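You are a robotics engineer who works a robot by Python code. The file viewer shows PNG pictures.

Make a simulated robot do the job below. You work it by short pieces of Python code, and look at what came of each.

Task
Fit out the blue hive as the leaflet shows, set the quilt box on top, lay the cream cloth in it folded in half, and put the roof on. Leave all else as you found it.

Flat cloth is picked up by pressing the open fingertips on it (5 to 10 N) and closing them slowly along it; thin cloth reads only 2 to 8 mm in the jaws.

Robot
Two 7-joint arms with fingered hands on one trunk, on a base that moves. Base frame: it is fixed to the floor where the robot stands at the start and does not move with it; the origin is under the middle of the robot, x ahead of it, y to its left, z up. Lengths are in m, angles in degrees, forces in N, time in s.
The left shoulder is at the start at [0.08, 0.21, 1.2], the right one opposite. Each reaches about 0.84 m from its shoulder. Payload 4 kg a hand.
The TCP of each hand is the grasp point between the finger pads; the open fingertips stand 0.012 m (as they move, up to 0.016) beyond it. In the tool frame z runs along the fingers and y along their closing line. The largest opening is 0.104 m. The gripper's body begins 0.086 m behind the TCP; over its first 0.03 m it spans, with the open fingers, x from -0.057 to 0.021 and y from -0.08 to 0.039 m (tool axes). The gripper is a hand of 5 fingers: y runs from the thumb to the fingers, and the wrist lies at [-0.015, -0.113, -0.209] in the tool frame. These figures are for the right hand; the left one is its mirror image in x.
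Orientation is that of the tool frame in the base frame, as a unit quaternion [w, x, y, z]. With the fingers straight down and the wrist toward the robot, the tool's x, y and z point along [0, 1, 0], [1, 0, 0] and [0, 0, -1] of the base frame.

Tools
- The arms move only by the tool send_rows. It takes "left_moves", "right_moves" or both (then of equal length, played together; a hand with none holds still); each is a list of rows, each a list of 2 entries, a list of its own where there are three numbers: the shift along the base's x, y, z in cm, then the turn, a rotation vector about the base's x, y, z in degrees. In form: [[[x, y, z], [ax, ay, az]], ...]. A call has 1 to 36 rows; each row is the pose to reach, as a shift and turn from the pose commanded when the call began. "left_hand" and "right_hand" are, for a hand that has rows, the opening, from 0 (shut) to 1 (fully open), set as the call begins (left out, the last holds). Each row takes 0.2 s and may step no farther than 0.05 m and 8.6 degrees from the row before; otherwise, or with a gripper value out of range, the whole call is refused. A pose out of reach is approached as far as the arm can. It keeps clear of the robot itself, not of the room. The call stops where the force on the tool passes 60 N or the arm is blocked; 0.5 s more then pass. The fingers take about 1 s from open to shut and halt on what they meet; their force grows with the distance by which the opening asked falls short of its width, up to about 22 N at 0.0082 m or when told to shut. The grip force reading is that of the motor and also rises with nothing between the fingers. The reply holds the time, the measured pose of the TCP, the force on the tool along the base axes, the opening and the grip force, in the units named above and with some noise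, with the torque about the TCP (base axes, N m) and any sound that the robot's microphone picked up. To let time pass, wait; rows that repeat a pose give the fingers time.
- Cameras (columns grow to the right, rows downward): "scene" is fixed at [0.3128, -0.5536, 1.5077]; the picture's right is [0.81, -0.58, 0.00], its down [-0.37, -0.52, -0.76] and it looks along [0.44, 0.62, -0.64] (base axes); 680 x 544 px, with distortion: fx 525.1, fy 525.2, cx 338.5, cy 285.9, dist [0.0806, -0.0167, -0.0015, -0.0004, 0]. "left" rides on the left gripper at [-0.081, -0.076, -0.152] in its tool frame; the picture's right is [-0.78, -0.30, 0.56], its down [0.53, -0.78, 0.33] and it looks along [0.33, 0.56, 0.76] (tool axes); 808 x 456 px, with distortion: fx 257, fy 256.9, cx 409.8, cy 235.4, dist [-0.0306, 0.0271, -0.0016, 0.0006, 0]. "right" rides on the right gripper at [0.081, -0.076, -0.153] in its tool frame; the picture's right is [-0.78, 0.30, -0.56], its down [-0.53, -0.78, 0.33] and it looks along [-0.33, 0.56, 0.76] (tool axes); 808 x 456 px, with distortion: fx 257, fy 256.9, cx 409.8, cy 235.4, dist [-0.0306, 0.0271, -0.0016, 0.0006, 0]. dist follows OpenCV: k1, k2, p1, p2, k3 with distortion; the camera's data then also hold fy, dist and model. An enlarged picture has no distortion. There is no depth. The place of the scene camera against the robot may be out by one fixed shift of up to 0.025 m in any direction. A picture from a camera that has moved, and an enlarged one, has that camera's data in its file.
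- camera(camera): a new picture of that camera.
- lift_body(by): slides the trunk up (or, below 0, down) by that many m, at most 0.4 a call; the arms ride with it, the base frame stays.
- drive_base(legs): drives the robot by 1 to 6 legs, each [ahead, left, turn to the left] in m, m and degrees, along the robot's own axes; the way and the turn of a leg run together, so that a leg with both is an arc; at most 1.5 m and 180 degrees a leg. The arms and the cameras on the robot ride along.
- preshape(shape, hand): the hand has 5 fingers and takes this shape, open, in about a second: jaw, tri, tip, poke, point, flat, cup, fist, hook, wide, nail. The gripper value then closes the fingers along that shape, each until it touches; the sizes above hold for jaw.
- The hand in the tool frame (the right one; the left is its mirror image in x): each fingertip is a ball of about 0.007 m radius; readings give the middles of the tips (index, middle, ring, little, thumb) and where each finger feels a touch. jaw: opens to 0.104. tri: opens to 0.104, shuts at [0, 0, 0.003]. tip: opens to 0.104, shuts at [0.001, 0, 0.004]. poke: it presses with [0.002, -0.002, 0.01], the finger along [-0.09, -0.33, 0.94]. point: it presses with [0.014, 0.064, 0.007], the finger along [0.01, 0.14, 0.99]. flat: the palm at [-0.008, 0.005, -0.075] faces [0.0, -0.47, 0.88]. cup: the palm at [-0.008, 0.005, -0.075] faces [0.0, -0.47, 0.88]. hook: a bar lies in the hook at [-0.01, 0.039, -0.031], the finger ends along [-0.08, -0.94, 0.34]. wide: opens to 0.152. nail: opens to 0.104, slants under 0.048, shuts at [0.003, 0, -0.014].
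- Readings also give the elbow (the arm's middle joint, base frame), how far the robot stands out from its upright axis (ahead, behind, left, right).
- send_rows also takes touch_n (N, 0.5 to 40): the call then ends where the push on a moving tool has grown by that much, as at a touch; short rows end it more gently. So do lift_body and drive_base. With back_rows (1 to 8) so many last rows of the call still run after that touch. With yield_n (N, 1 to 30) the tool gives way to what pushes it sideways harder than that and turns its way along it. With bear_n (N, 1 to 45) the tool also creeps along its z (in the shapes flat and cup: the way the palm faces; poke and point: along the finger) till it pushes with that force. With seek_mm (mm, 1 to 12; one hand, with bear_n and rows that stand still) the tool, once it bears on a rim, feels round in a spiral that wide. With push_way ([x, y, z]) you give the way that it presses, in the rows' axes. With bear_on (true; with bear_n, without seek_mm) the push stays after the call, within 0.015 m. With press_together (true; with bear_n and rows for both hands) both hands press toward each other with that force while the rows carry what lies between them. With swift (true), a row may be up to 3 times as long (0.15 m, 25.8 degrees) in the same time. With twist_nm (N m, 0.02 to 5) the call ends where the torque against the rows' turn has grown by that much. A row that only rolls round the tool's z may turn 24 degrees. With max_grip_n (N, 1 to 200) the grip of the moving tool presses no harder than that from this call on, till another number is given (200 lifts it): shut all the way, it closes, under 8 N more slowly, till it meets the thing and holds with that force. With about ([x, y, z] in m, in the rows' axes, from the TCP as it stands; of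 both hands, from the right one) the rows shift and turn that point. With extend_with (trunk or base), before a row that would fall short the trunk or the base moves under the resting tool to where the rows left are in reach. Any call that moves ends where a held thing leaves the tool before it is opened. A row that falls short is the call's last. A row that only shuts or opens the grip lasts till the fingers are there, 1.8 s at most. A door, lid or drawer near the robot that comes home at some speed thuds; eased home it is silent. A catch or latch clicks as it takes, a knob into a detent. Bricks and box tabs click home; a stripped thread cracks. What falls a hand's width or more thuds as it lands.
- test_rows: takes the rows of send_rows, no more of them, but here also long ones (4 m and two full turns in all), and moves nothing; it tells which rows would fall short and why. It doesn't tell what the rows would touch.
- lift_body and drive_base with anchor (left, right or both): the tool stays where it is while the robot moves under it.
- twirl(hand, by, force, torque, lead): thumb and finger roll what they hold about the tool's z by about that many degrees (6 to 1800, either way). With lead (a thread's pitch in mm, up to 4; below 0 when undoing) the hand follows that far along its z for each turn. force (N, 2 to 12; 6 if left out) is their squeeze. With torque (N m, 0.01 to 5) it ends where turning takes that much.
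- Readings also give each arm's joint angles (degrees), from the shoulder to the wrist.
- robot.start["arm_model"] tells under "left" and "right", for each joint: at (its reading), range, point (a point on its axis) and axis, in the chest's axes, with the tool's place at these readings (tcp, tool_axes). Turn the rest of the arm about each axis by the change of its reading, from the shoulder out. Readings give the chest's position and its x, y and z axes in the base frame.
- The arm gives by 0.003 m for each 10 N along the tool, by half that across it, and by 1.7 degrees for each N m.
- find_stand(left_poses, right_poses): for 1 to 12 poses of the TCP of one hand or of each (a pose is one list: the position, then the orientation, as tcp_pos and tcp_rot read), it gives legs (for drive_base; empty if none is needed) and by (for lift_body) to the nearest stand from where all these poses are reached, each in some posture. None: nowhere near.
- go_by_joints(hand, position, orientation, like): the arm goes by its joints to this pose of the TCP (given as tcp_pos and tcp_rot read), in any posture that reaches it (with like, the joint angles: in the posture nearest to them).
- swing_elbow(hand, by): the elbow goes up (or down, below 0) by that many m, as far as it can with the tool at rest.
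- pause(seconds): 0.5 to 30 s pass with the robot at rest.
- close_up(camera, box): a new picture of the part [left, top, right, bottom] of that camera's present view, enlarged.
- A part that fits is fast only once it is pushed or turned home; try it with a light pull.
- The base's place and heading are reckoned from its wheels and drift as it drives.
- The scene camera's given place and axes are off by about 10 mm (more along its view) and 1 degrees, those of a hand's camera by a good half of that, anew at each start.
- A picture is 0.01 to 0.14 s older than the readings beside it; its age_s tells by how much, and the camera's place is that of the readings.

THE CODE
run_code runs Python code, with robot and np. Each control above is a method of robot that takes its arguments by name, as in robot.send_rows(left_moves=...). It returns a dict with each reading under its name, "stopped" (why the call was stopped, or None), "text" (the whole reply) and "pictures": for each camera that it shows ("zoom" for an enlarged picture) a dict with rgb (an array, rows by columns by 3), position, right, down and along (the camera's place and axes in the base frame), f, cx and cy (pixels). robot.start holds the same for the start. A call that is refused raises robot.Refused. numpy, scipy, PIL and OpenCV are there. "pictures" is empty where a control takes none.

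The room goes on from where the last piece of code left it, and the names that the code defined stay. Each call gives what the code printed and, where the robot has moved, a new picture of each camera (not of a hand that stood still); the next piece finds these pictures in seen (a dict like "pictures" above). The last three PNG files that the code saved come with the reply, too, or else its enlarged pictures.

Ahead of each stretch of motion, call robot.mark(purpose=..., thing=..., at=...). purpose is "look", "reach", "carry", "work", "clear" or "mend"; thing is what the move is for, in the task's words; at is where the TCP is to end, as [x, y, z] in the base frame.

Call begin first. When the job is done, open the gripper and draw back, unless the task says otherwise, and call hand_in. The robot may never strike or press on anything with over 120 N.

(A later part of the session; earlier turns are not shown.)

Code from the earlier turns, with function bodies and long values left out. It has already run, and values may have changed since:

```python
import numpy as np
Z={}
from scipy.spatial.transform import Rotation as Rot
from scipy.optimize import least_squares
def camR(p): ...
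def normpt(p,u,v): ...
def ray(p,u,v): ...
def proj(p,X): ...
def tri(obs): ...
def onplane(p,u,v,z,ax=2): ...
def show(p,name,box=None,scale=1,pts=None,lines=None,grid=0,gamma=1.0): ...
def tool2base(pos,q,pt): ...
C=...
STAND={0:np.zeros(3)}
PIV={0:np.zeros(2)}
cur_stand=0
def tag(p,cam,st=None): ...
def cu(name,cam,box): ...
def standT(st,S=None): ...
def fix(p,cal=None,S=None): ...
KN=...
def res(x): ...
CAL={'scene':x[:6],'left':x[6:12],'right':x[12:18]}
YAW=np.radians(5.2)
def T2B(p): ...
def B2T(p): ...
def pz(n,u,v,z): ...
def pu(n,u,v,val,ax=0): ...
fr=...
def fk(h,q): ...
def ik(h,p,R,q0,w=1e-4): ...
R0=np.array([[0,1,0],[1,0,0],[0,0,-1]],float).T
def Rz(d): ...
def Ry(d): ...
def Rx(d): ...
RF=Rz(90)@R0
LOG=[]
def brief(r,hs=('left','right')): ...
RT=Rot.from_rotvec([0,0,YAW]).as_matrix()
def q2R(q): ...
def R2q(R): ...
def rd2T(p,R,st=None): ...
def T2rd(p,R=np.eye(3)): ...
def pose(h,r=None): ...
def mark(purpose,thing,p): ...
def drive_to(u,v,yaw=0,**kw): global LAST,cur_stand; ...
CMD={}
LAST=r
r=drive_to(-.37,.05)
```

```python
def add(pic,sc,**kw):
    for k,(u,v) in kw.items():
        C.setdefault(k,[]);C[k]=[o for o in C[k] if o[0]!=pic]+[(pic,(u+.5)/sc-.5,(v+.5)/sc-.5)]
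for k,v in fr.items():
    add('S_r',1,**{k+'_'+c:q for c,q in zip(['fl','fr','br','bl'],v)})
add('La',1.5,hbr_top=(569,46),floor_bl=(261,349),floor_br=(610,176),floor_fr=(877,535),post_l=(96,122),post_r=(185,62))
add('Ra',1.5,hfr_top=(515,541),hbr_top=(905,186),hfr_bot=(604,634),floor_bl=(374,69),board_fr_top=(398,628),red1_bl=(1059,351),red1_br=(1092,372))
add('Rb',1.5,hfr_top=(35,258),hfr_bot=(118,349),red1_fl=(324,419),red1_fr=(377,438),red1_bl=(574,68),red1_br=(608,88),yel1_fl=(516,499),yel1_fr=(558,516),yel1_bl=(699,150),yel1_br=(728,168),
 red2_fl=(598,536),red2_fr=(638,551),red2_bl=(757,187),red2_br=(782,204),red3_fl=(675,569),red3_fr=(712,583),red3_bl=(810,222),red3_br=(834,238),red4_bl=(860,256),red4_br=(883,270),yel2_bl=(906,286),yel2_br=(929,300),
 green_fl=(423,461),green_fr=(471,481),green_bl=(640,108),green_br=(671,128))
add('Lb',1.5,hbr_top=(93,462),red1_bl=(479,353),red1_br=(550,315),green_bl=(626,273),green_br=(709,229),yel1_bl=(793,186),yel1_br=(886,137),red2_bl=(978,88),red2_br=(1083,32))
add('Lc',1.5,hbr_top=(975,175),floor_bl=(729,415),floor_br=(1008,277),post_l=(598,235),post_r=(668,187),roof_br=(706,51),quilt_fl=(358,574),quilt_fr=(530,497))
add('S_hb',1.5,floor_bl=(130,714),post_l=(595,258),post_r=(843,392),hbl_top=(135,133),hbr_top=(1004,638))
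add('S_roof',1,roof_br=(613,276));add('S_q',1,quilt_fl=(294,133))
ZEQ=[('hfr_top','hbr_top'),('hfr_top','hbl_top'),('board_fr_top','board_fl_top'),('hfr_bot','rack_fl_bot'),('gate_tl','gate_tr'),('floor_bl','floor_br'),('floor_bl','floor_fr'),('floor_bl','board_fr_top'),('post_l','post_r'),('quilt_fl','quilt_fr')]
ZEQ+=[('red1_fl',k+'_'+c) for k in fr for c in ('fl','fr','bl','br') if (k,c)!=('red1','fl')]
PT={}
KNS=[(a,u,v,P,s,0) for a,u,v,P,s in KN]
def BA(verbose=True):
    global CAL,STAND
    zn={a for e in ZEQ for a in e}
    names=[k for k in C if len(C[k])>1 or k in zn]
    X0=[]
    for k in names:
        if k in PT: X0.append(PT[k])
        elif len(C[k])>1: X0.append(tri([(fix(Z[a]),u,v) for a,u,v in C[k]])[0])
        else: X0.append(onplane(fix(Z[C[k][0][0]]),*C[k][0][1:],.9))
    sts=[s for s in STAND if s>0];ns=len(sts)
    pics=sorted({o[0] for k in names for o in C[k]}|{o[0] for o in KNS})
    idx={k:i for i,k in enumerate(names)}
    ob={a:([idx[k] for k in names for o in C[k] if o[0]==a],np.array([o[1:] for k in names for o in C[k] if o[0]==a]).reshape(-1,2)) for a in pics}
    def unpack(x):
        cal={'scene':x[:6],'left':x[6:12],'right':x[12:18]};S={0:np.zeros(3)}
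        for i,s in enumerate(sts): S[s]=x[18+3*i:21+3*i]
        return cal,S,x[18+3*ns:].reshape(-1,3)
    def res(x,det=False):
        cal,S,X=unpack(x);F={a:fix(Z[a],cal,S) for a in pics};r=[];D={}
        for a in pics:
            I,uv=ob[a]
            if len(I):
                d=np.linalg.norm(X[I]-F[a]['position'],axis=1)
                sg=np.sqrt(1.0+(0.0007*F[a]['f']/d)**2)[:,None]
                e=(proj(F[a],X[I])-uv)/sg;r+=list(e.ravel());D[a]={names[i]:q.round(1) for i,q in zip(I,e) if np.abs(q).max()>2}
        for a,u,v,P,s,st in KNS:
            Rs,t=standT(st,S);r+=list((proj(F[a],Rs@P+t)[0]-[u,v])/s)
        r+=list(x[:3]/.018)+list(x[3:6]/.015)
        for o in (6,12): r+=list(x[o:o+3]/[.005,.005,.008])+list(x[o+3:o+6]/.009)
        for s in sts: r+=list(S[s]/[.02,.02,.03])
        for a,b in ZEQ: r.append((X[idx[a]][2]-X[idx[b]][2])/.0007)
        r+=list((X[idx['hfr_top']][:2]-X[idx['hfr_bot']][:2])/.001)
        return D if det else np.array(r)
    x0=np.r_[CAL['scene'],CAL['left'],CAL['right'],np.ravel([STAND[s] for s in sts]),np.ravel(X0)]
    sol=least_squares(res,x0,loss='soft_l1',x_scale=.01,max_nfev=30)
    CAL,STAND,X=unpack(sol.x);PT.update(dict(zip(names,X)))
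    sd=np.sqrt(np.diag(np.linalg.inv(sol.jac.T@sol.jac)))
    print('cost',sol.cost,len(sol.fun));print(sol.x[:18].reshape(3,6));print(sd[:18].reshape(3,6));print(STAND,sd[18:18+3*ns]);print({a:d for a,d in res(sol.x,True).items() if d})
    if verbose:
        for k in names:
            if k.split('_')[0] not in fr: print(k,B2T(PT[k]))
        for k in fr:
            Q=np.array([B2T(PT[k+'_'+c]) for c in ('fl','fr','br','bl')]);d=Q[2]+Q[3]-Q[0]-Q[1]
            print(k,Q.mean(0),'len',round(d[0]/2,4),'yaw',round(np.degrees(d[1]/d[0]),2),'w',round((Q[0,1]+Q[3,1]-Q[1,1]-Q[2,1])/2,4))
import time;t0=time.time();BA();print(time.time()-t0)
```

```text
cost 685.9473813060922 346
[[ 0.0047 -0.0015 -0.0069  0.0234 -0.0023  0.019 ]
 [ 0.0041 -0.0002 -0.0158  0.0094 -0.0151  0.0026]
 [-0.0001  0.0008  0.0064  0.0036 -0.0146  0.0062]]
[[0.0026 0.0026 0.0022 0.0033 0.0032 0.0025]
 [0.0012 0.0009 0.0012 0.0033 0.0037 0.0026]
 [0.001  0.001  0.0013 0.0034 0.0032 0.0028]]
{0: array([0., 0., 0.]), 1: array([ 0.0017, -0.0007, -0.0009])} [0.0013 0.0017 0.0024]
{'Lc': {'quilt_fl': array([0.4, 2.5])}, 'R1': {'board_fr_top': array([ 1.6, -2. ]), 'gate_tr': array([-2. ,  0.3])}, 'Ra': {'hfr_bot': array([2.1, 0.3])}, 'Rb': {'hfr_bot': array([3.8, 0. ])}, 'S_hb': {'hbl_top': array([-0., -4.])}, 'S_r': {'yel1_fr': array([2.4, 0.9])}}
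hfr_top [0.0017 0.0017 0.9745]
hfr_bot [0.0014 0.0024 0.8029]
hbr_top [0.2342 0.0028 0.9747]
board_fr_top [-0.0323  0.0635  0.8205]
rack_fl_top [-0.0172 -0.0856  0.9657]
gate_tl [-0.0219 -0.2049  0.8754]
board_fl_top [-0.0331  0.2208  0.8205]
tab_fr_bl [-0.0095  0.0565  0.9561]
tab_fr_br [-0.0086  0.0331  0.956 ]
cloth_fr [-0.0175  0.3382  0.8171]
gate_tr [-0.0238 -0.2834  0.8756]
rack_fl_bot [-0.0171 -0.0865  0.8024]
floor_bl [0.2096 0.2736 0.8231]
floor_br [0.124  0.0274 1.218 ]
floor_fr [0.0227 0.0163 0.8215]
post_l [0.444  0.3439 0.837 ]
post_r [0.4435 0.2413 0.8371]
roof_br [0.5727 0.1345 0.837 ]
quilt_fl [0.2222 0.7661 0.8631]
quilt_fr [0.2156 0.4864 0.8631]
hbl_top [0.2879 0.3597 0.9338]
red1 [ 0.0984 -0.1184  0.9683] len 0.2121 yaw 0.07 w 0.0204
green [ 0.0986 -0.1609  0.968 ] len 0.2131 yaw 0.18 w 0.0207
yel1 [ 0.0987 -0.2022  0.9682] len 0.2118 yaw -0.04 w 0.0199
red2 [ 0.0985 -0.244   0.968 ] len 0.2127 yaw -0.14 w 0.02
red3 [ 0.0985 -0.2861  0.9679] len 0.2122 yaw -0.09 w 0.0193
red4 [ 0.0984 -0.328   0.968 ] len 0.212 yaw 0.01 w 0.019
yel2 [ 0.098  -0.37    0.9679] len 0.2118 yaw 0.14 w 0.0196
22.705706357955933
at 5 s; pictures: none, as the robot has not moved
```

```python
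PT['floor_br']=T2B([.212,.014,.818]);PT['hbl_top']=T2B([.233,.285,.975])
BA()
```

```text
cost 45.23719089246232 346
[[ 0.0015 -0.0069 -0.008   0.0162  0.0019  0.0177]
 [ 0.003   0.0003 -0.0163  0.012  -0.0099  0.0026]
 [-0.001   0.0006  0.0051  0.0015 -0.009   0.0039]]
[[0.0019 0.0024 0.0019 0.003  0.0024 0.0023]
 [0.0011 0.0009 0.0012 0.0029 0.0033 0.0025]
 [0.0009 0.001  0.0011 0.003  0.003  0.0025]]
{0: array([0., 0., 0.]), 1: array([ 0.002 ,  0.0005, -0.0028])} [0.0012 0.0016 0.0023]
{'Rb': {'hfr_bot': array([3.2, 0.1])}, 'S_r': {'yel1_fr': array([2.1, 0.8])}}
hfr_top [0.0012 0.0008 0.9751]
hfr_bot [0.0011 0.001  0.8024]
hbr_top [0.2339 0.0015 0.9749]
board_fr_top [-0.0313  0.0642  0.8151]
rack_fl_top [-0.0179 -0.0863  0.9665]
gate_tl [-0.023  -0.2061  0.8767]
board_fl_top [-0.0315  0.2225  0.815 ]
tab_fr_bl [-0.0095  0.0559  0.9555]
tab_fr_br [-0.0087  0.0325  0.9557]
cloth_fr [-0.0147  0.343   0.8089]
gate_tr [-0.0247 -0.2847  0.877 ]
rack_fl_bot [-0.0175 -0.0881  0.8021]
floor_bl [0.2127 0.2756 0.8152]
floor_br [0.2113 0.0155 0.8152]
floor_fr [0.0211 0.0153 0.8152]
post_l [0.4481 0.3445 0.8307]
post_r [0.4477 0.2416 0.8309]
roof_br [0.5739 0.1321 0.834 ]
quilt_fl [0.2342 0.7904 0.843 ]
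quilt_fr [0.2224 0.5033 0.843 ]
hbl_top [0.2351 0.2894 0.9751]
red1 [ 0.0974 -0.1193  0.9695] len 0.212 yaw -0.09 w 0.0204
green [ 0.0976 -0.1619  0.9694] len 0.2127 yaw 0.02 w 0.0207
yel1 [ 0.0976 -0.2032  0.9697] len 0.2114 yaw -0.24 w 0.0198
red2 [ 0.0974 -0.245   0.9695] len 0.2121 yaw -0.35 w 0.0201
red3 [ 0.0977 -0.2871  0.9694] len 0.2123 yaw -0.27 w 0.0193
red4 [ 0.0979 -0.329   0.9695] len 0.2117 yaw -0.21 w 0.019
yel2 [ 0.0976 -0.3711  0.9694] len 0.2115 yaw -0.07 w 0.0196
at 5 s; pictures: none, as the robot has not moved
```

```python
def cmd(h):
    if h not in CMD: CMD[h]=pose(h)
    return CMD[h]
def dense(p0,Rs,wps,v,w):
    # wps: (pos,R or None[,blend[,speed]])
    P=[np.array(p0,float)];Rr=[Rs];B=[0];V=[v]
    for a in wps:
        P.append(np.array(a[0],float));Rr.append(Rr[-1] if len(a)<2 or a[1] is None else a[1]);B.append(a[2] if len(a)>2 else .03);V.append(a[3] if len(a)>3 else v)
    rv=[Rot.from_matrix(R@Rs.T).as_rotvec() for R in Rr]
    X=[np.r_[p,r*v/np.radians(w)] for p,r in zip(P,rv)]
    pts=[X[0]];sp=[V[1]]
    def seg(b,s):
        a=pts[-1];n=max(1,int(np.linalg.norm(b-a)/.0005))
        for t in np.linspace(0,1,n+1)[1:]: pts.append(a+(b-a)*t);sp.append(s)
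    for i in range(1,len(X)):
        if i<len(X)-1 and B[i]>0:
            a=X[i-1]-X[i];b=X[i+1]-X[i];la,lb=np.linalg.norm(a),np.linalg.norm(b)
            A=X[i]+a/la*min(B[i],la*(.5 if i>1 else .9));Bb=X[i]+b/lb*min(B[i],lb*(.5 if i<len(X)-2 else .9))
            seg(A,V[i])
            for t in np.linspace(0,1,80)[1:]: pts.append((1-t)**2*A+2*t*(1-t)*X[i]+t*t*Bb);sp.append(V[i]*(1-t)+V[i+1]*t)
        else: seg(X[i],V[i])
    pts=np.array(pts);sp=np.array(sp);ds=np.linalg.norm(np.diff(pts,axis=0),axis=1)+1e-9
    acc=.014;sp[0]=sp[-1]=.002
    for i in range(1,len(sp)): sp[i]=min(sp[i],np.sqrt(sp[i-1]**2+2*acc*ds[i-1]))
    for i in range(len(sp)-2,-1,-1): sp[i]=min(sp[i],np.sqrt(sp[i+1]**2+2*acc*ds[i]))
    t=np.r_[0,np.cumsum(2*ds/(sp[1:]+sp[:-1]))]
    pts[:,3:]*=np.radians(w)/v
    return t,pts,(P[-1],Rr[-1])
def mkrows(L=None,R=None,v=.042,w=7.5,n=None,pre=0,post=0):
    D={}
    for h,wp in (('left',L),('right',R)):
        if wp is not None: D[h]=dense(*cmd(h),wp,v,w)
    N=n or max(1,int(np.ceil(max(d[0][-1] for d in D.values()))))
    M=standT(cur_stand)[0].T@RT;kw={}
    for h,(t,pts,end) in D.items():
        tt=np.linspace(0,t[-1],N+1)[1:];Y=np.array([np.interp(tt,t,pts[:,i]) for i in range(6)]).T
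        rows=[[(100*M@(y[:3]-pts[0,:3])).round(3).tolist(),np.degrees(M@y[3:]).round(3).tolist()] for y in Y]
        kw[h+'_moves']=[[[0,0,0],[0,0,0]]]*pre+rows+[rows[-1]]*post
    return kw,{h:d[2] for h,d in D.items()}
def test(L=None,R=None,**k):
    kw,_=mkrows(L,R,**k);r=robot.test_rows(**kw);print(len(list(kw.values())[0]),'rows:',r['text'])
def go(L=None,R=None,lw=None,rw=None,v=.042,w=7.5,n=None,pre=0,post=0,quiet=False,**k):
    global LAST
    kw,ends=mkrows(L,R,v,w,n,pre,post)
    if lw is not None: kw['left_hand']=float(np.clip(lw/.104,0,1))
    if rw is not None: kw['right_hand']=float(np.clip(rw/.104,0,1))
    r=robot.send_rows(**kw,**k);LAST=r;LOG.append({a:b for a,b in r.items() if a!='pictures'})
    for h,e in ends.items():
        p,Rm=pose(h)
        if r['stopped'] or 'bear_n' in k or 'yield_n' in k or np.linalg.norm(p-e[0])>.006: CMD[h]=(p,Rm)
        else: CMD[h]=e
    if not quiet: brief(r,list(ends))
    return r
def tips(h,r=None):
    r=r or LAST;p,R=pose(h,r);return p+np.array(r[h+'_fingertips'])@R.T
LF=Rz(-90)@R0
RK={'red1':-.1193,'green':-.1617,'yel1':-.2032,'red2':-.245,'red3':-.2871,'red4':-.329,'yel2':-.3711};RU=.0976;RZ=.9695
q=np.array(LAST['left_joint angles'])
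for p in [(.05,.46,1.12),(.1,.46,1.10),(0,.46,1.08)]:
    qq,e=ik('left',np.array(p)-[-.37,.05,1.35],LF,q,3e-3);print(p,qq.round(0),e,fk('left',qq)[2][3]+[-.37,.05,1.35])
test(L=[((.08,.47,1.11),LF)],R=[((RU,RK['yel1'],1.00),RF)])
```

```text
(0.05, 0.46, 1.12) [  69.   66.  -55.   68.   92. -114.  -90.] 0.0002461322410861589 [-0.2092  0.5177  1.2189]
(0.1, 0.46, 1.1) [  57.   65.  -46.   54.   81. -114.  -96.] 0.00026745867975965686 [-0.1585  0.4922  1.2137]
(0, 0.46, 1.08) [  78.   58.  -60.   77.   90. -114.  -92.] 0.00021335402366232155 [-0.2594  0.509   1.1844]
18 rows: every row is in reach
left fingertips at the last pose, as now bent (base frame): [[0.661, 0.378, 1.109], [0.678, 0.379, 1.108], [0.695, 0.379, 1.112], [0.71, 0.384, 1.131], [0.656, 0.495, 1.11]]
right fingertips at the last pose, as now bent (base frame): [[0.73, -0.175, 0.999], [0.747, -0.172, 0.998], [0.764, -0.171, 1.002], [0.779, -0.171, 1.021], [0.747, -0.291, 1.0]]
at 5 s; pictures: scene
```

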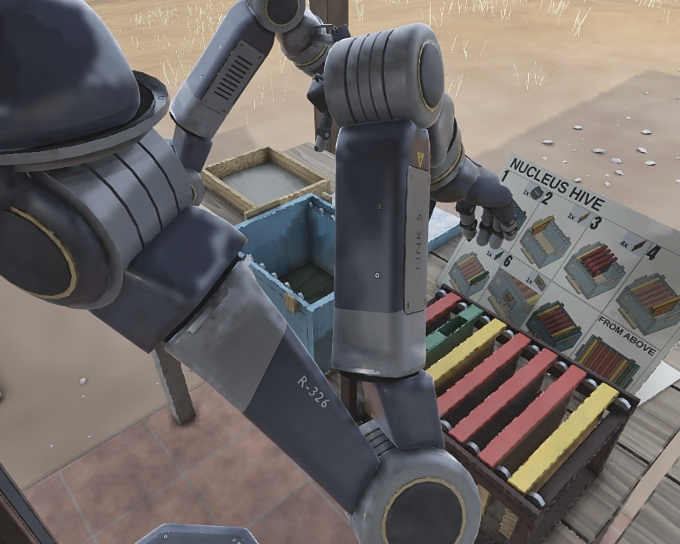

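```python
mark('reach','yellow frame',[RU,RK['yel1'],RZ])
r=go(L=[((.08,.47,1.11),LF)],R=[((RU,RK['yel1'],0.995),RF)],rw=.029)
print(np.array(r['right_fingertips']));print(tips('right'))
cu('Rc','right',[250,120,560,400])
show(Z['Rc'],'a',scale=1.5)
```

```text
t 9.7 stopped None
  left T [0.0792 0.4709 1.1119] F [-0.1 -0.4 -0.4] Tq [ 0.04 -0.   -0.03] w 0.1039 g 0.1 q [63.3, 66.4, -49.9, 59.4, 86.7, -115.5, -94.3]
  right T [ 0.0947 -0.202   0.9954] F [-0.2  0.1  0.1] Tq [-0.02  0.    0.02] w 0.0288 g 0.0 q [56.2, 49.4, -64.4, 74.7, 80.9, -93.6, -80.9]
  > left joints allow a turn about the tool's z of: [80.0, -160.0]
  > right joints allow a turn about the tool's z of: [160.0, -110.0]
[[ 0.006   0.0222  0.0033]
 [-0.0109  0.0224  0.004 ]
 [-0.0263  0.0223  0.    ]
 [-0.0427  0.0248 -0.012 ]
 [ 0.0009 -0.023   0.0029]]
[[ 0.0887 -0.1798  0.9922]
 [ 0.1056 -0.1796  0.9914]
 [ 0.121  -0.1797  0.9954]
 [ 0.1374 -0.1772  1.0074]
 [ 0.0938 -0.225   0.9925]]
at 10 s; pictures: scene, right, left, a.png
```

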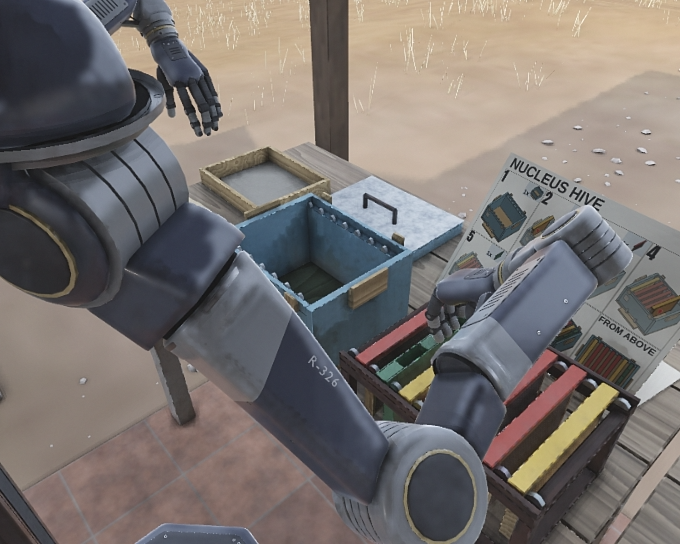

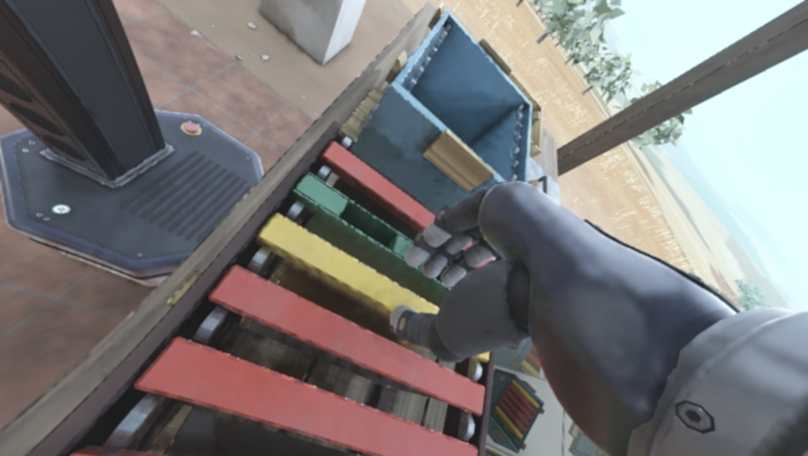

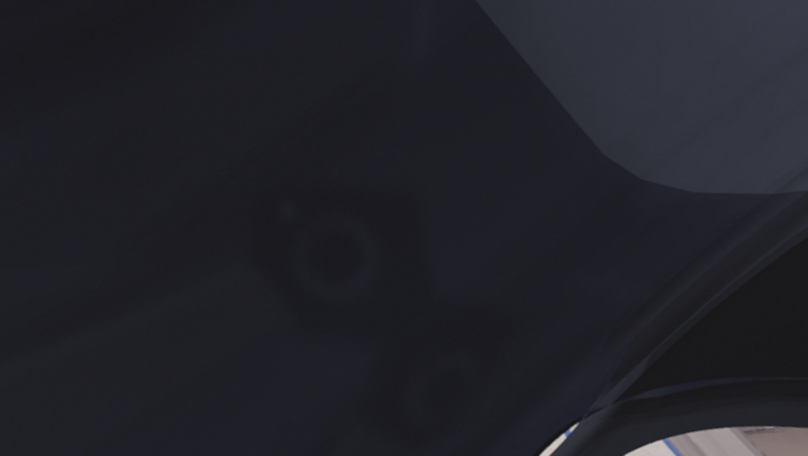

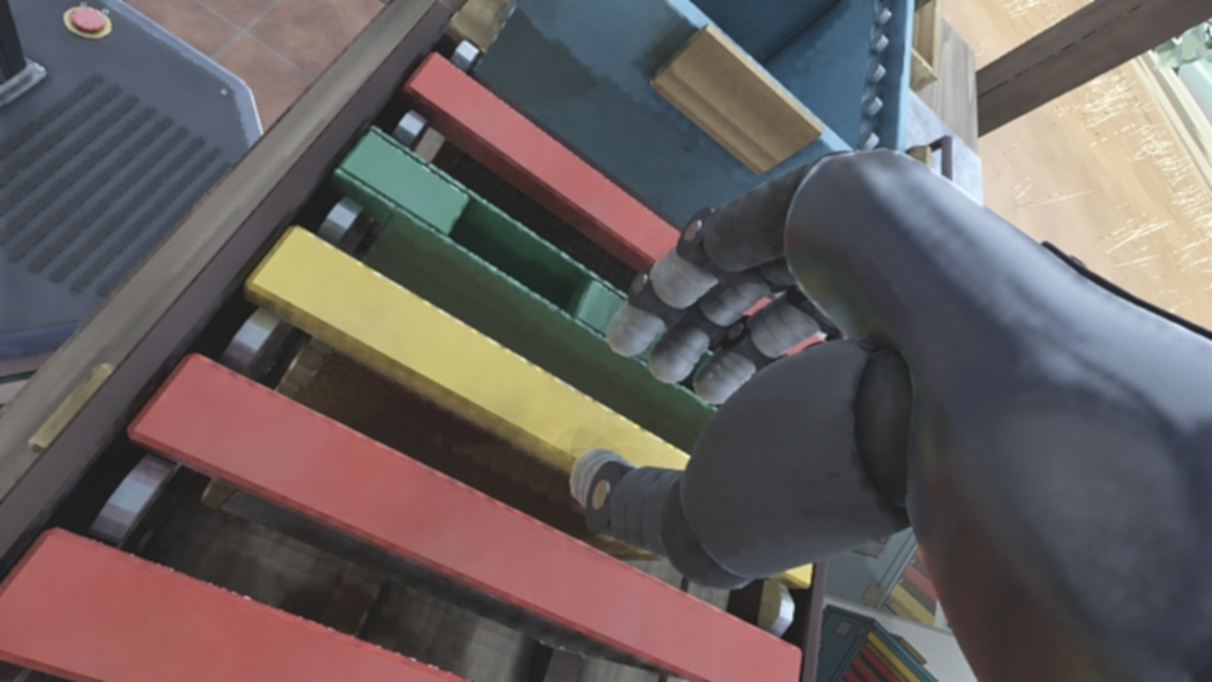

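```python
def rect(u,v,z,a,b): return T2B([[u-a,v-b,z],[u+a,v-b,z],[u+a,v+b,z],[u-a,v+b,z],[u-a,v-b,z]])
HU,HV,HZ=.1175,.1445,.975
def model():
    return [rect(RU,v,RZ,.106,.01) for v in RK.values()]+[rect(HU,HV,HZ,.116,.143)]
show(fix(Z['Rc']),'a',scale=1.5,lines=model(),pts=T2B(tips('right')))
for i in range(4):
    r=robot.camera(camera='right');print(list(r.keys()) if i==0 else '',r['pictures']['right']['position'],r.get('right_tcp_pos'),r.get('time'))
print(pose('right'),Z['Rc']['position'],LAST['chest position'])
```

```text
['stopped', 'text', 'taken', 'pictures'] [ 0.6693 -0.3164  1.1486] None None
 [ 0.6693 -0.3164  1.1486] None None
 [ 0.6693 -0.3164  1.1486] None None
 [ 0.6693 -0.3164  1.1486] None None
(array([ 0.0947, -0.202 ,  0.9954]), array([[-1.    , -0.0005, -0.0019],
       [-0.0005,  1.    ,  0.0021],
       [ 0.0019,  0.0021, -1.    ]])) [ 0.6693 -0.3164  1.1486] [0.2576, -0.0246, 1.35]
at 10 s; pictures: a.png
```

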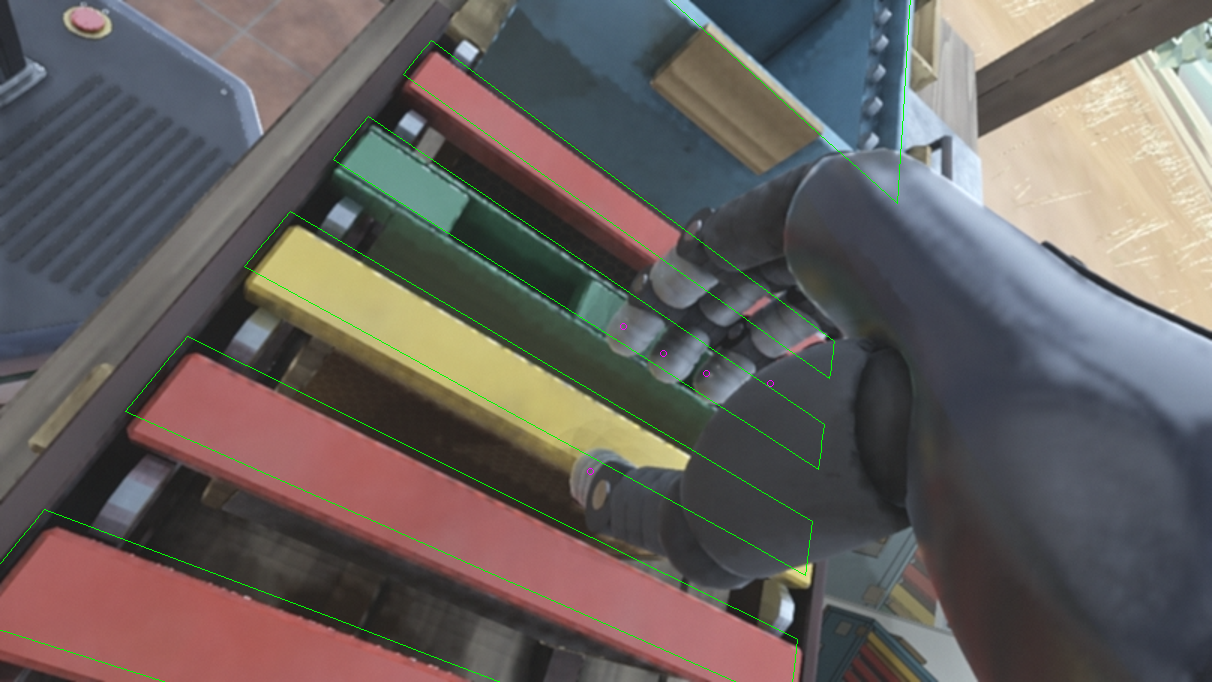

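```python
cu('Sl2','scene',[140,60,240,145]);cu('Rd','right',[380,0,600,230]);cu('Re','right',[370,210,500,350])
show(fix(Z['Sl2']),'a',scale=1.5,pts=T2B(tips('left')));show(fix(Z['Rd']),'b',scale=1.5,lines=model());show(fix(Z['Re']),'c',scale=1.5,pts=T2B(tips('right')))
```

```text
at 10 s; pictures: a.png, b.png, c.png
```

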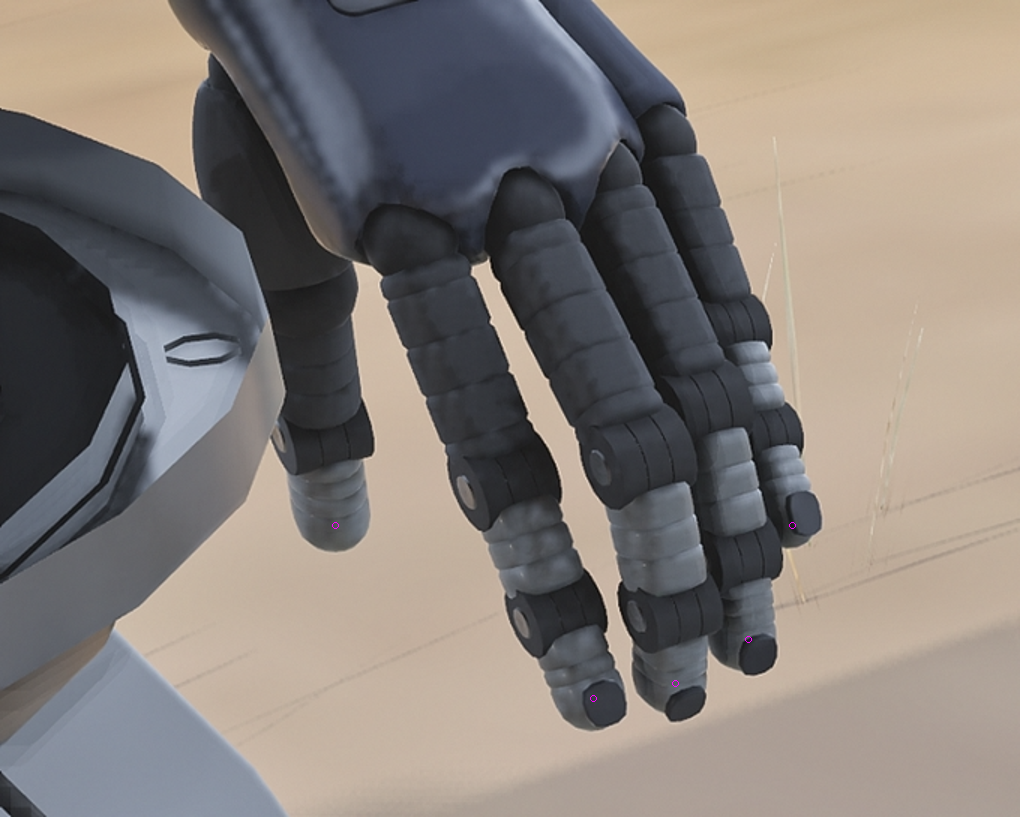

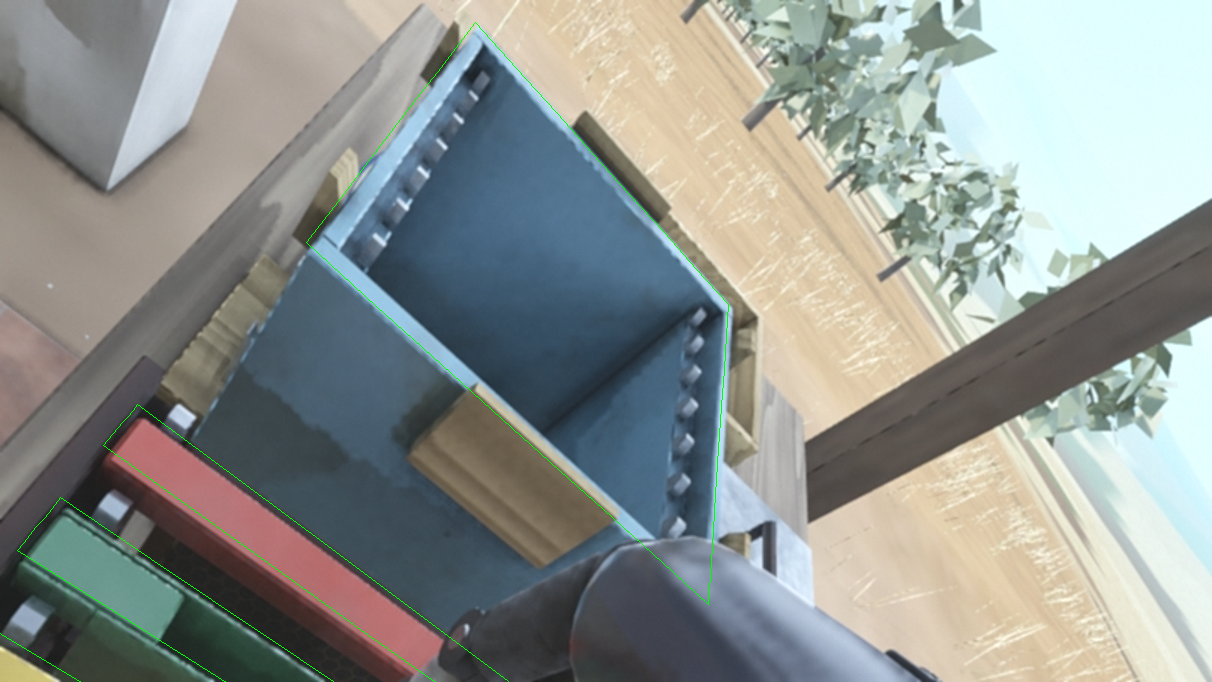

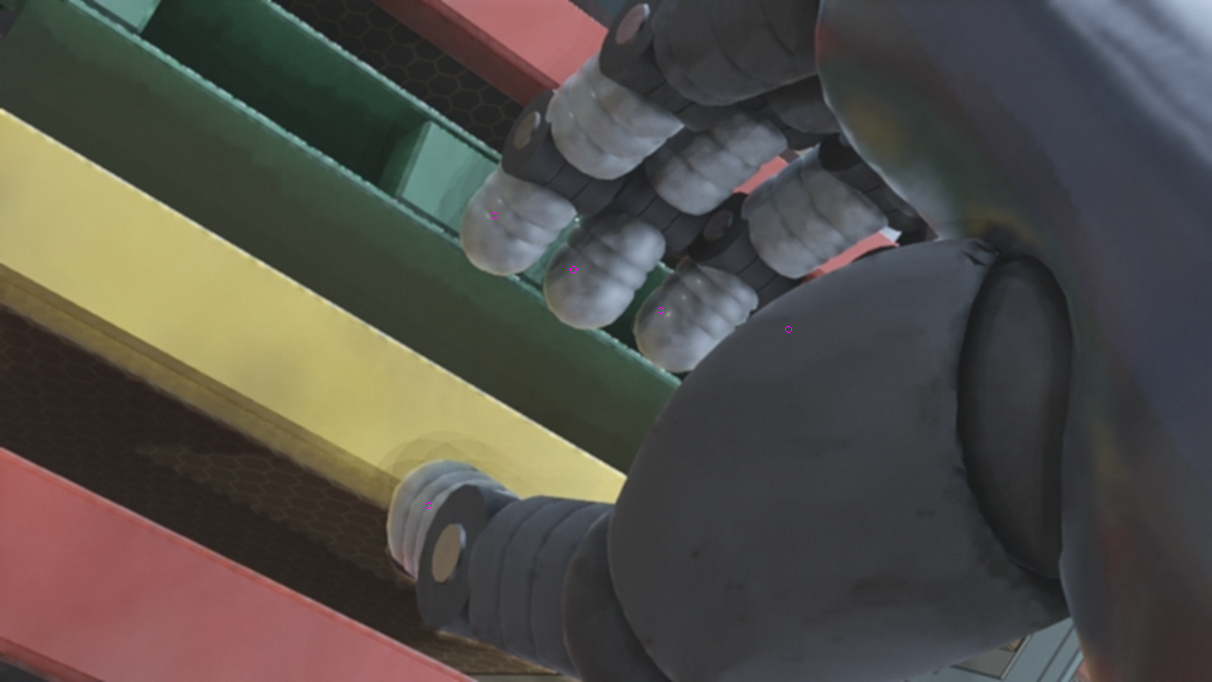

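```python
def addtips(pic,sc,h,d,sg=3,r=None):
    r=r or LAST;P=tool2base(r[h+'_tcp_pos'],r[h+'_tcp_rot'],r[h+'_fingertips'])
    for i,(u,v) in d.items(): KNS.append((pic,(u+.5)/sc-.5,(v+.5)/sc-.5,P[i],sg,cur_stand))
addtips('Sl2',1.5,'left',{0:(590,693),1:(668,684),2:(744,641),3:(791,520),4:(331,513)},3)
addtips('Re',1.5,'right',{0:(503,232),1:(587,287),2:(674,332),4:(440,514)},3)
add('Rc',1.5,red1_fl=(434,51),red1_fr=(404,86),green_fl=(372,125),green_fr=(334,171),yel1_fl=(296,224),yel1_fr=(245,283),red2_fl=(193,351),red2_fr=(127,430),red3_fl=(52,527),red2_bl=(802,649))
add('Rd',1.5,hfr_top=(311,251),hbl_top=(730,305),hfl_top=(476,25),board_fl_top=(263,254),board_fr_top=(162,383))
add('S_hf',1.5,hfr_top=(886,738))
ZEQ.append(('hfr_top','hfl_top'));PT['hfl_top']=T2B([.001,.287,.975])
BA()
show(fix(Z['Rc']),'a',scale=1.5,lines=[[PT[k+'_'+c] for c in ('fl','fr','br','bl','fl')] for k in fr],pts=T2B(tips('right')))
```

```text
cost 71.07434647549584 397
[[ 0.0017 -0.0082 -0.0085  0.0143  0.0032  0.0178]
 [ 0.0029  0.0003 -0.0133  0.0126 -0.0099  0.0009]
 [-0.0019 -0.0016  0.007  -0.0011 -0.0084  0.0028]]
[[0.0019 0.0018 0.0015 0.0021 0.0024 0.0018]
 [0.001  0.0008 0.0009 0.0022 0.0025 0.0019]
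 [0.0006 0.0007 0.0009 0.0023 0.0019 0.0015]]
{0: array([0., 0., 0.]), 1: array([ 0.0029,  0.0009, -0.0033])} [0.0009 0.001  0.002 ]
{'R1': {'gate_tr': array([-2.1,  1. ])}, 'Rb': {'hfr_bot': array([3.3, 0.1])}, 'Rc': {'yel1_fr': array([ 2.2, -0.9])}, 'S_r': {'yel1_fr': array([3.1, 1.8]), 'green_fl': array([-1.2, -2.3])}}
hfr_top [0.004  0.0016 0.9729]
hfr_bot [0.0037 0.0017 0.7992]
hbr_top [0.2371 0.0022 0.9725]
board_fr_top [-0.0288  0.0652  0.8119]
rack_fl_top [-0.0156 -0.0857  0.9643]
gate_tl [-0.0205 -0.2061  0.8741]
board_fl_top [-0.0295  0.2237  0.8118]
tab_fr_bl [-0.0075  0.0568  0.9533]
tab_fr_br [-0.0067  0.0333  0.9535]
cloth_fr [-0.013   0.3434  0.8068]
gate_tr [-0.0226 -0.285   0.8743]
rack_fl_bot [-0.015  -0.0878  0.7989]
floor_bl [0.2159 0.2765 0.812 ]
floor_br [0.2147 0.0161 0.812 ]
floor_fr [0.0241 0.0158 0.812 ]
post_l [0.4523 0.346  0.827 ]
post_r [0.452  0.2429 0.8272]
roof_br [0.5795 0.1333 0.8298]
quilt_fl [0.2371 0.7918 0.8398]
quilt_fr [0.2254 0.5045 0.8398]
hbl_top [0.2368 0.2899 0.9731]
hfl_top [0.0031 0.2865 0.9729]
red1 [ 0.1004 -0.119   0.9668] len 0.2126 yaw -0.05 w 0.0206
green [ 0.1005 -0.1614  0.9667] len 0.2136 yaw -0.09 w 0.0211
yel1 [ 0.1006 -0.2032  0.9669] len 0.2122 yaw -0.15 w 0.0205
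red2 [ 0.1004 -0.2453  0.9668] len 0.2129 yaw -0.17 w 0.021
red3 [ 0.1007 -0.2873  0.9667] len 0.2131 yaw -0.31 w 0.0193
red4 [ 0.1009 -0.3295  0.9667] len 0.2127 yaw -0.28 w 0.0191
yel2 [ 0.1006 -0.3717  0.9667] len 0.2126 yaw -0.13 w 0.0197
at 10 s; pictures: a.png
```

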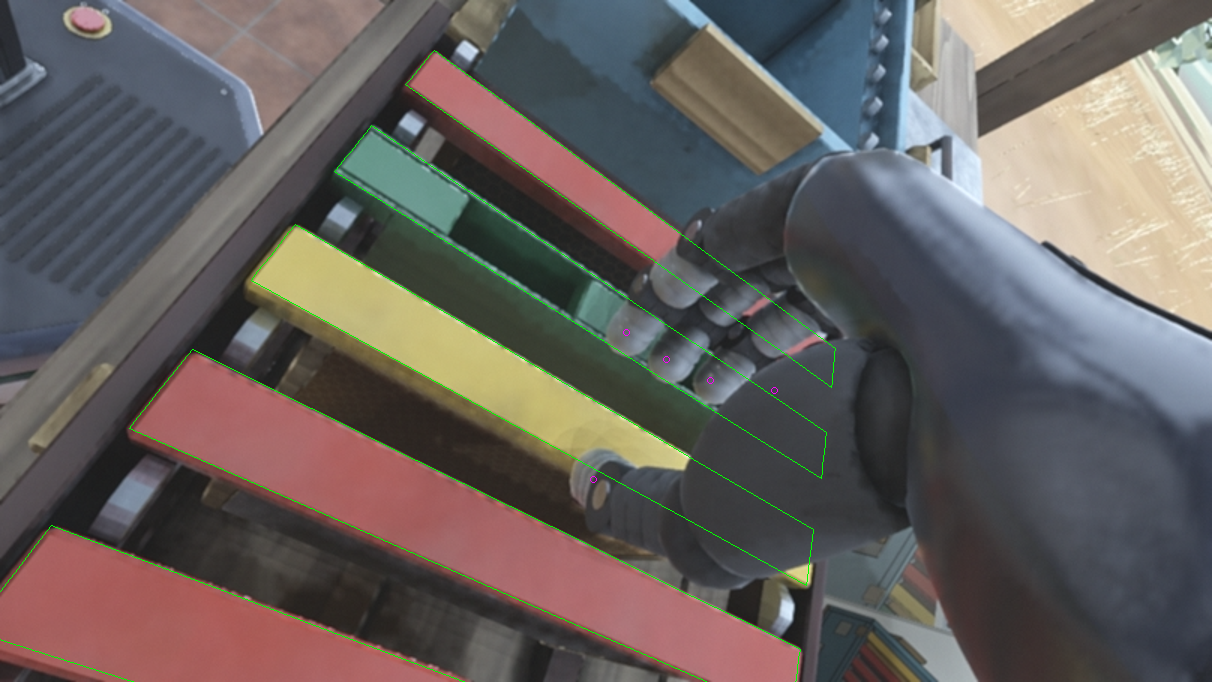

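```python
RK={'red1':-.1191,'green':-.1613,'yel1':-.2032,'red2':-.2453,'red3':-.2873,'red4':-.3294,'yel2':-.3715};RU=.1005;RZ=.9668
HU,HV,HZ=.1202,.145,.973
CMD.clear()
r=go(R=[((RU,RK['yel1'],RZ-.0005),RF)],touch_n=6)
if not r['stopped']:
    r=go(R=[(cmd('right')[0],None)],n=1,rw=0)
print(np.array(r['right_fingertips']));print(tips('right'))
cu('Rg','right',[230,150,560,400])
show(fix(Z['Rg']),'a',scale=1.5)
```

```text
t 11.6 stopped stopped in row 3 (right hand): the force on the tool changed by as much as was asked; the commanded pose now lies on the row's line, as far along as the tool got
  right T [ 0.1004 -0.2032  0.9734] F [ 0.2 -2.3  1.8] Tq [ 0.07 -0.03 -0.06] w 0.0279 g 0.0 q [55.2, 48.0, -64.6, 71.1, 79.5, -91.7, -84.2]
  > right_touch: [-, [-0.0115, 0.0314, 0.0032], -, -, -]
  > right joints allow a turn about the tool's z of: [170.0, -110.0]
  > stopped in row 3 (right hand): the force on the tool changed by as much as was asked; the commanded pose now lies on the row's line, as far along as the tool got
[[ 0.006   0.0222  0.0033]
 [-0.012   0.02    0.0038]
 [-0.0263  0.0223  0.    ]
 [-0.0427  0.0248 -0.012 ]
 [ 0.0009 -0.023   0.0029]]
[[ 0.0944 -0.181   0.9702]
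 [ 0.1124 -0.1832  0.9697]
 [ 0.1267 -0.1809  0.9734]
 [ 0.1431 -0.1785  0.9854]
 [ 0.0995 -0.2262  0.9704]]
at 12 s; pictures: scene, right, a.png
```

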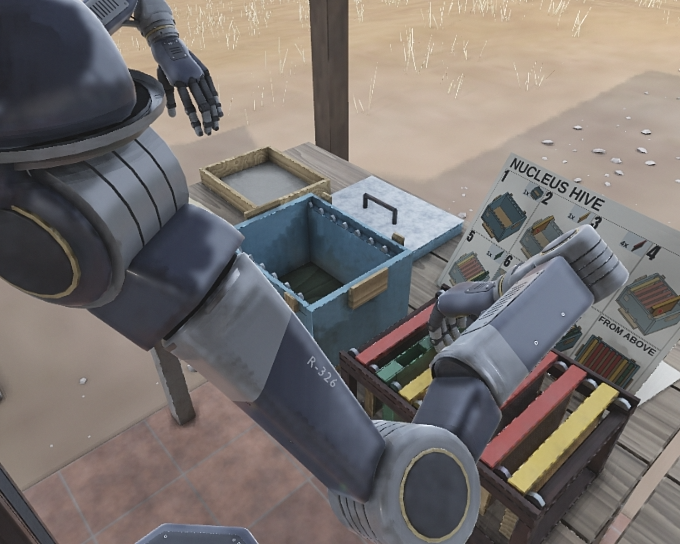

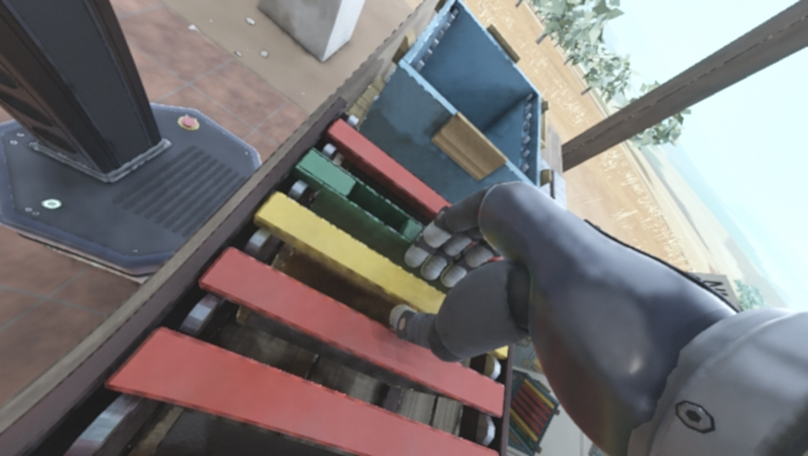

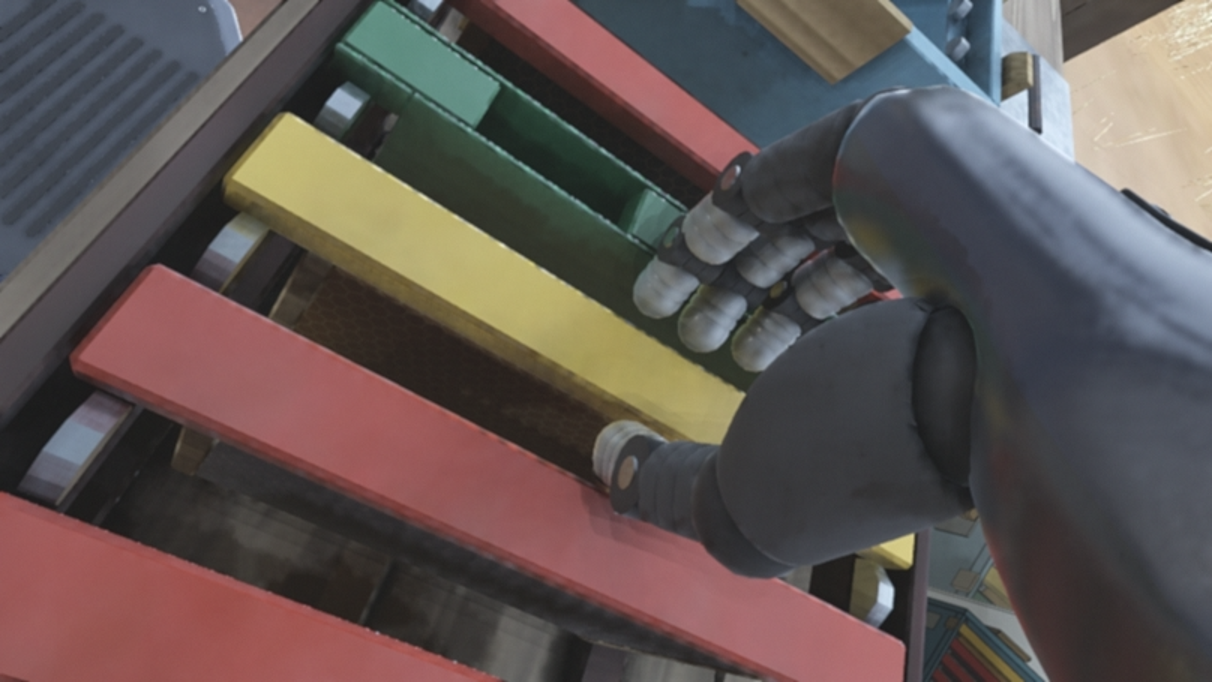

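```python
def toolcam(pic,h,r):
    F=fix(Z[pic]);p,R=pose(h,r);Rb=RT@R;pb=T2B(p)
    q=dict(F);q['position']=Rb.T@(F['position']-pb)
    for k in ('right','down','along'): q[k]=Rb.T@F[k]
    return q
rprev=[l for l in LOG if l.get('time')==9.7][0]
tc=toolcam('Re','right',rprev)
for nm,u,v,x in [('idx DIP',527,130,.014),('idx PIP',632,22,.015),('thumb IP',448,552,.010),('ring DIP',718,226,-.019),('idx tip',503,232,.006),('th tip',440,514,.001)]:
    print(nm,onplane(tc,u/1.5,v/1.5,x,0))
cu('Rh','right',[380,215,500,290]);show(fix(Z['Rh']),'a',scale=1.5,pts=T2B([[.112,-.1718,.9702],[.112,-.1718,.9668]]),lines=[rect(RU,RK['green'],RZ,.1065,.0105)])
```

```text
idx DIP [ 0.014   0.0299 -0.0111]
idx PIP [ 0.015   0.0389 -0.033 ]
thumb IP [ 0.01   -0.0327 -0.0203]
ring DIP [-0.019   0.0312 -0.0169]
idx tip [0.006  0.0208 0.0015]
th tip [ 0.001  -0.022   0.0015]
at 12 s; pictures: a.png
```

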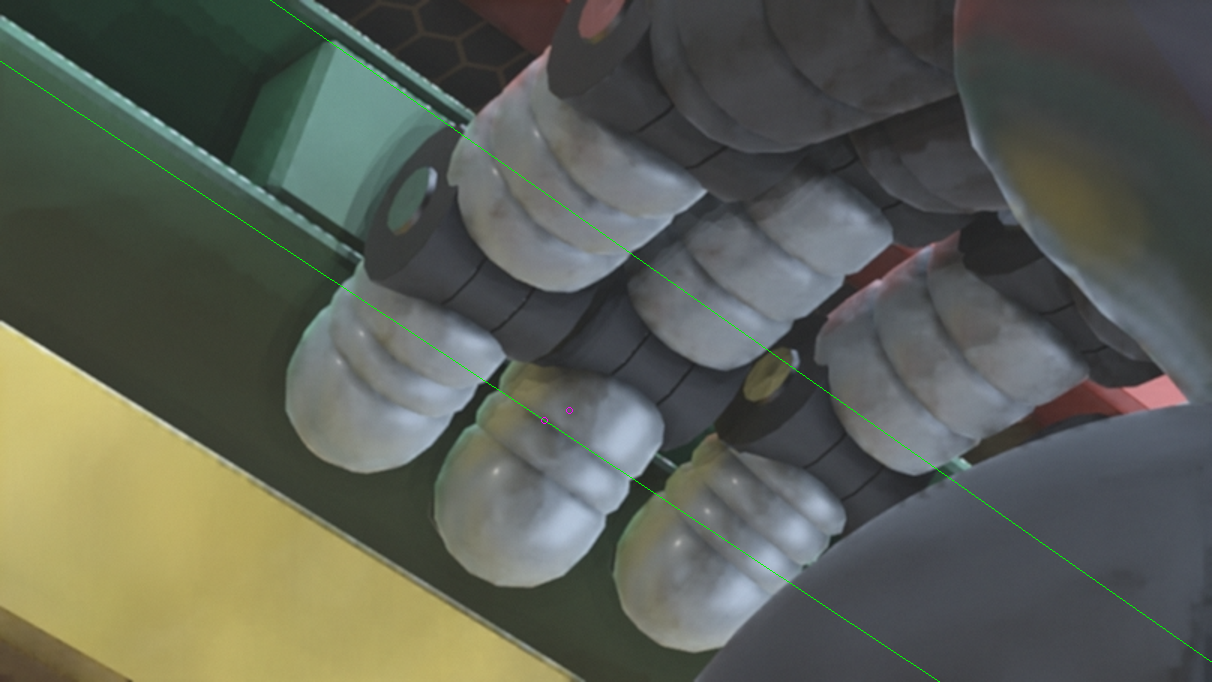

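```python
for z in (.9668,.970):
    print(z,[pz('Rg',u/1.5,v/1.5,z)[:2] for u,v in [(284,111),(223,182),(155,263),(70,358),(905,645),(380,-2),(335,45)]])
show(fix(Z['Rg']),'a',scale=1.5,lines=model())
print(LAST['text'])
```

```text
0.9668 [array([-0.0074, -0.192 ]), array([-0.0074, -0.2133]), array([-0.0072, -0.2339]), array([-0.0076, -0.2545]), array([ 0.207, -0.234]), array([-0.0075, -0.1498]), array([-0.0083, -0.1696])]
0.97 [array([-0.0068, -0.1937]), array([-0.0068, -0.2146]), array([-0.0066, -0.2347]), array([-0.007 , -0.2549]), array([ 0.203 , -0.2349]), array([-0.007 , -0.1524]), array([-0.0077, -0.1718])]
time: 11.6
left_tcp_pos: [0.6631, 0.4354, 1.1119]
left_tcp_rot: [0.002, 0.999, 0.045, 0.0]
left_ft_force: [-0.5, -0.2, -0.3]
left_ft_torque: [0.0, -0.02, -0.01]
left_gripper_width: 0.1039
left_grasp_force: 0.0
left_shape: jaw
left_fingertips: [[-0.0063, 0.0583, 0.0021], [0.0112, 0.059, 0.004], [0.0278, 0.0602, -0.0006], [0.0432, 0.057, -0.0187], [-0.0002, -0.0591, 0.0026]]
left_joint angles: [63.2, 66.4, -49.9, 59.3, 86.7, -115.5, -94.3]
left_elbow: [0.4015, 0.447, 1.2197]
right_tcp_pos: [0.746, -0.2335, 0.9734]
right_tcp_rot: [-0.001, -0.047, 0.999, 0.002]
right_ft_force: [0.4, -2.3, 1.8]
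right_ft_torque: [0.07, -0.02, -0.06]
right_gripper_width: 0.0279
right_grasp_force: 0.0
right_shape: jaw
right_fingertips: [[0.006, 0.0222, 0.0033], [-0.012, 0.02, 0.0038], [-0.0263, 0.0223, 0.0], [-0.0427, 0.0248, -0.012], [0.0009, -0.023, 0.0029]]
right_touch: [-, [-0.0115, 0.0314, 0.0032], -, -, -]
right_joint angles: [55.2, 48.0, -64.6, 71.1, 79.5, -91.7, -84.2]
right_elbow: [0.4746, -0.4066, 1.144]
right joints allow a turn about the tool's z of: [170.0, -110.0]
trunk travel left (down, up): [-0.726, 0.114]
robot x, y, heading: [0.2568, -0.0245, 4.9]
stands out: [0.535, 0.27, 0.591, 0.467]
chest position: [0.2576, -0.0249, 1.35]
chest axes: [[0.9963, 0.0864, -0.0024], [-0.0864, 0.9963, -0.0002], [0.0024, 0.0004, 1.0]]
stopped in row 3 (right hand): the force on the tool changed by as much as was asked; the commanded pose now lies on the row's line, as far along as the tool got
at 12 s; pictures: a.png
```

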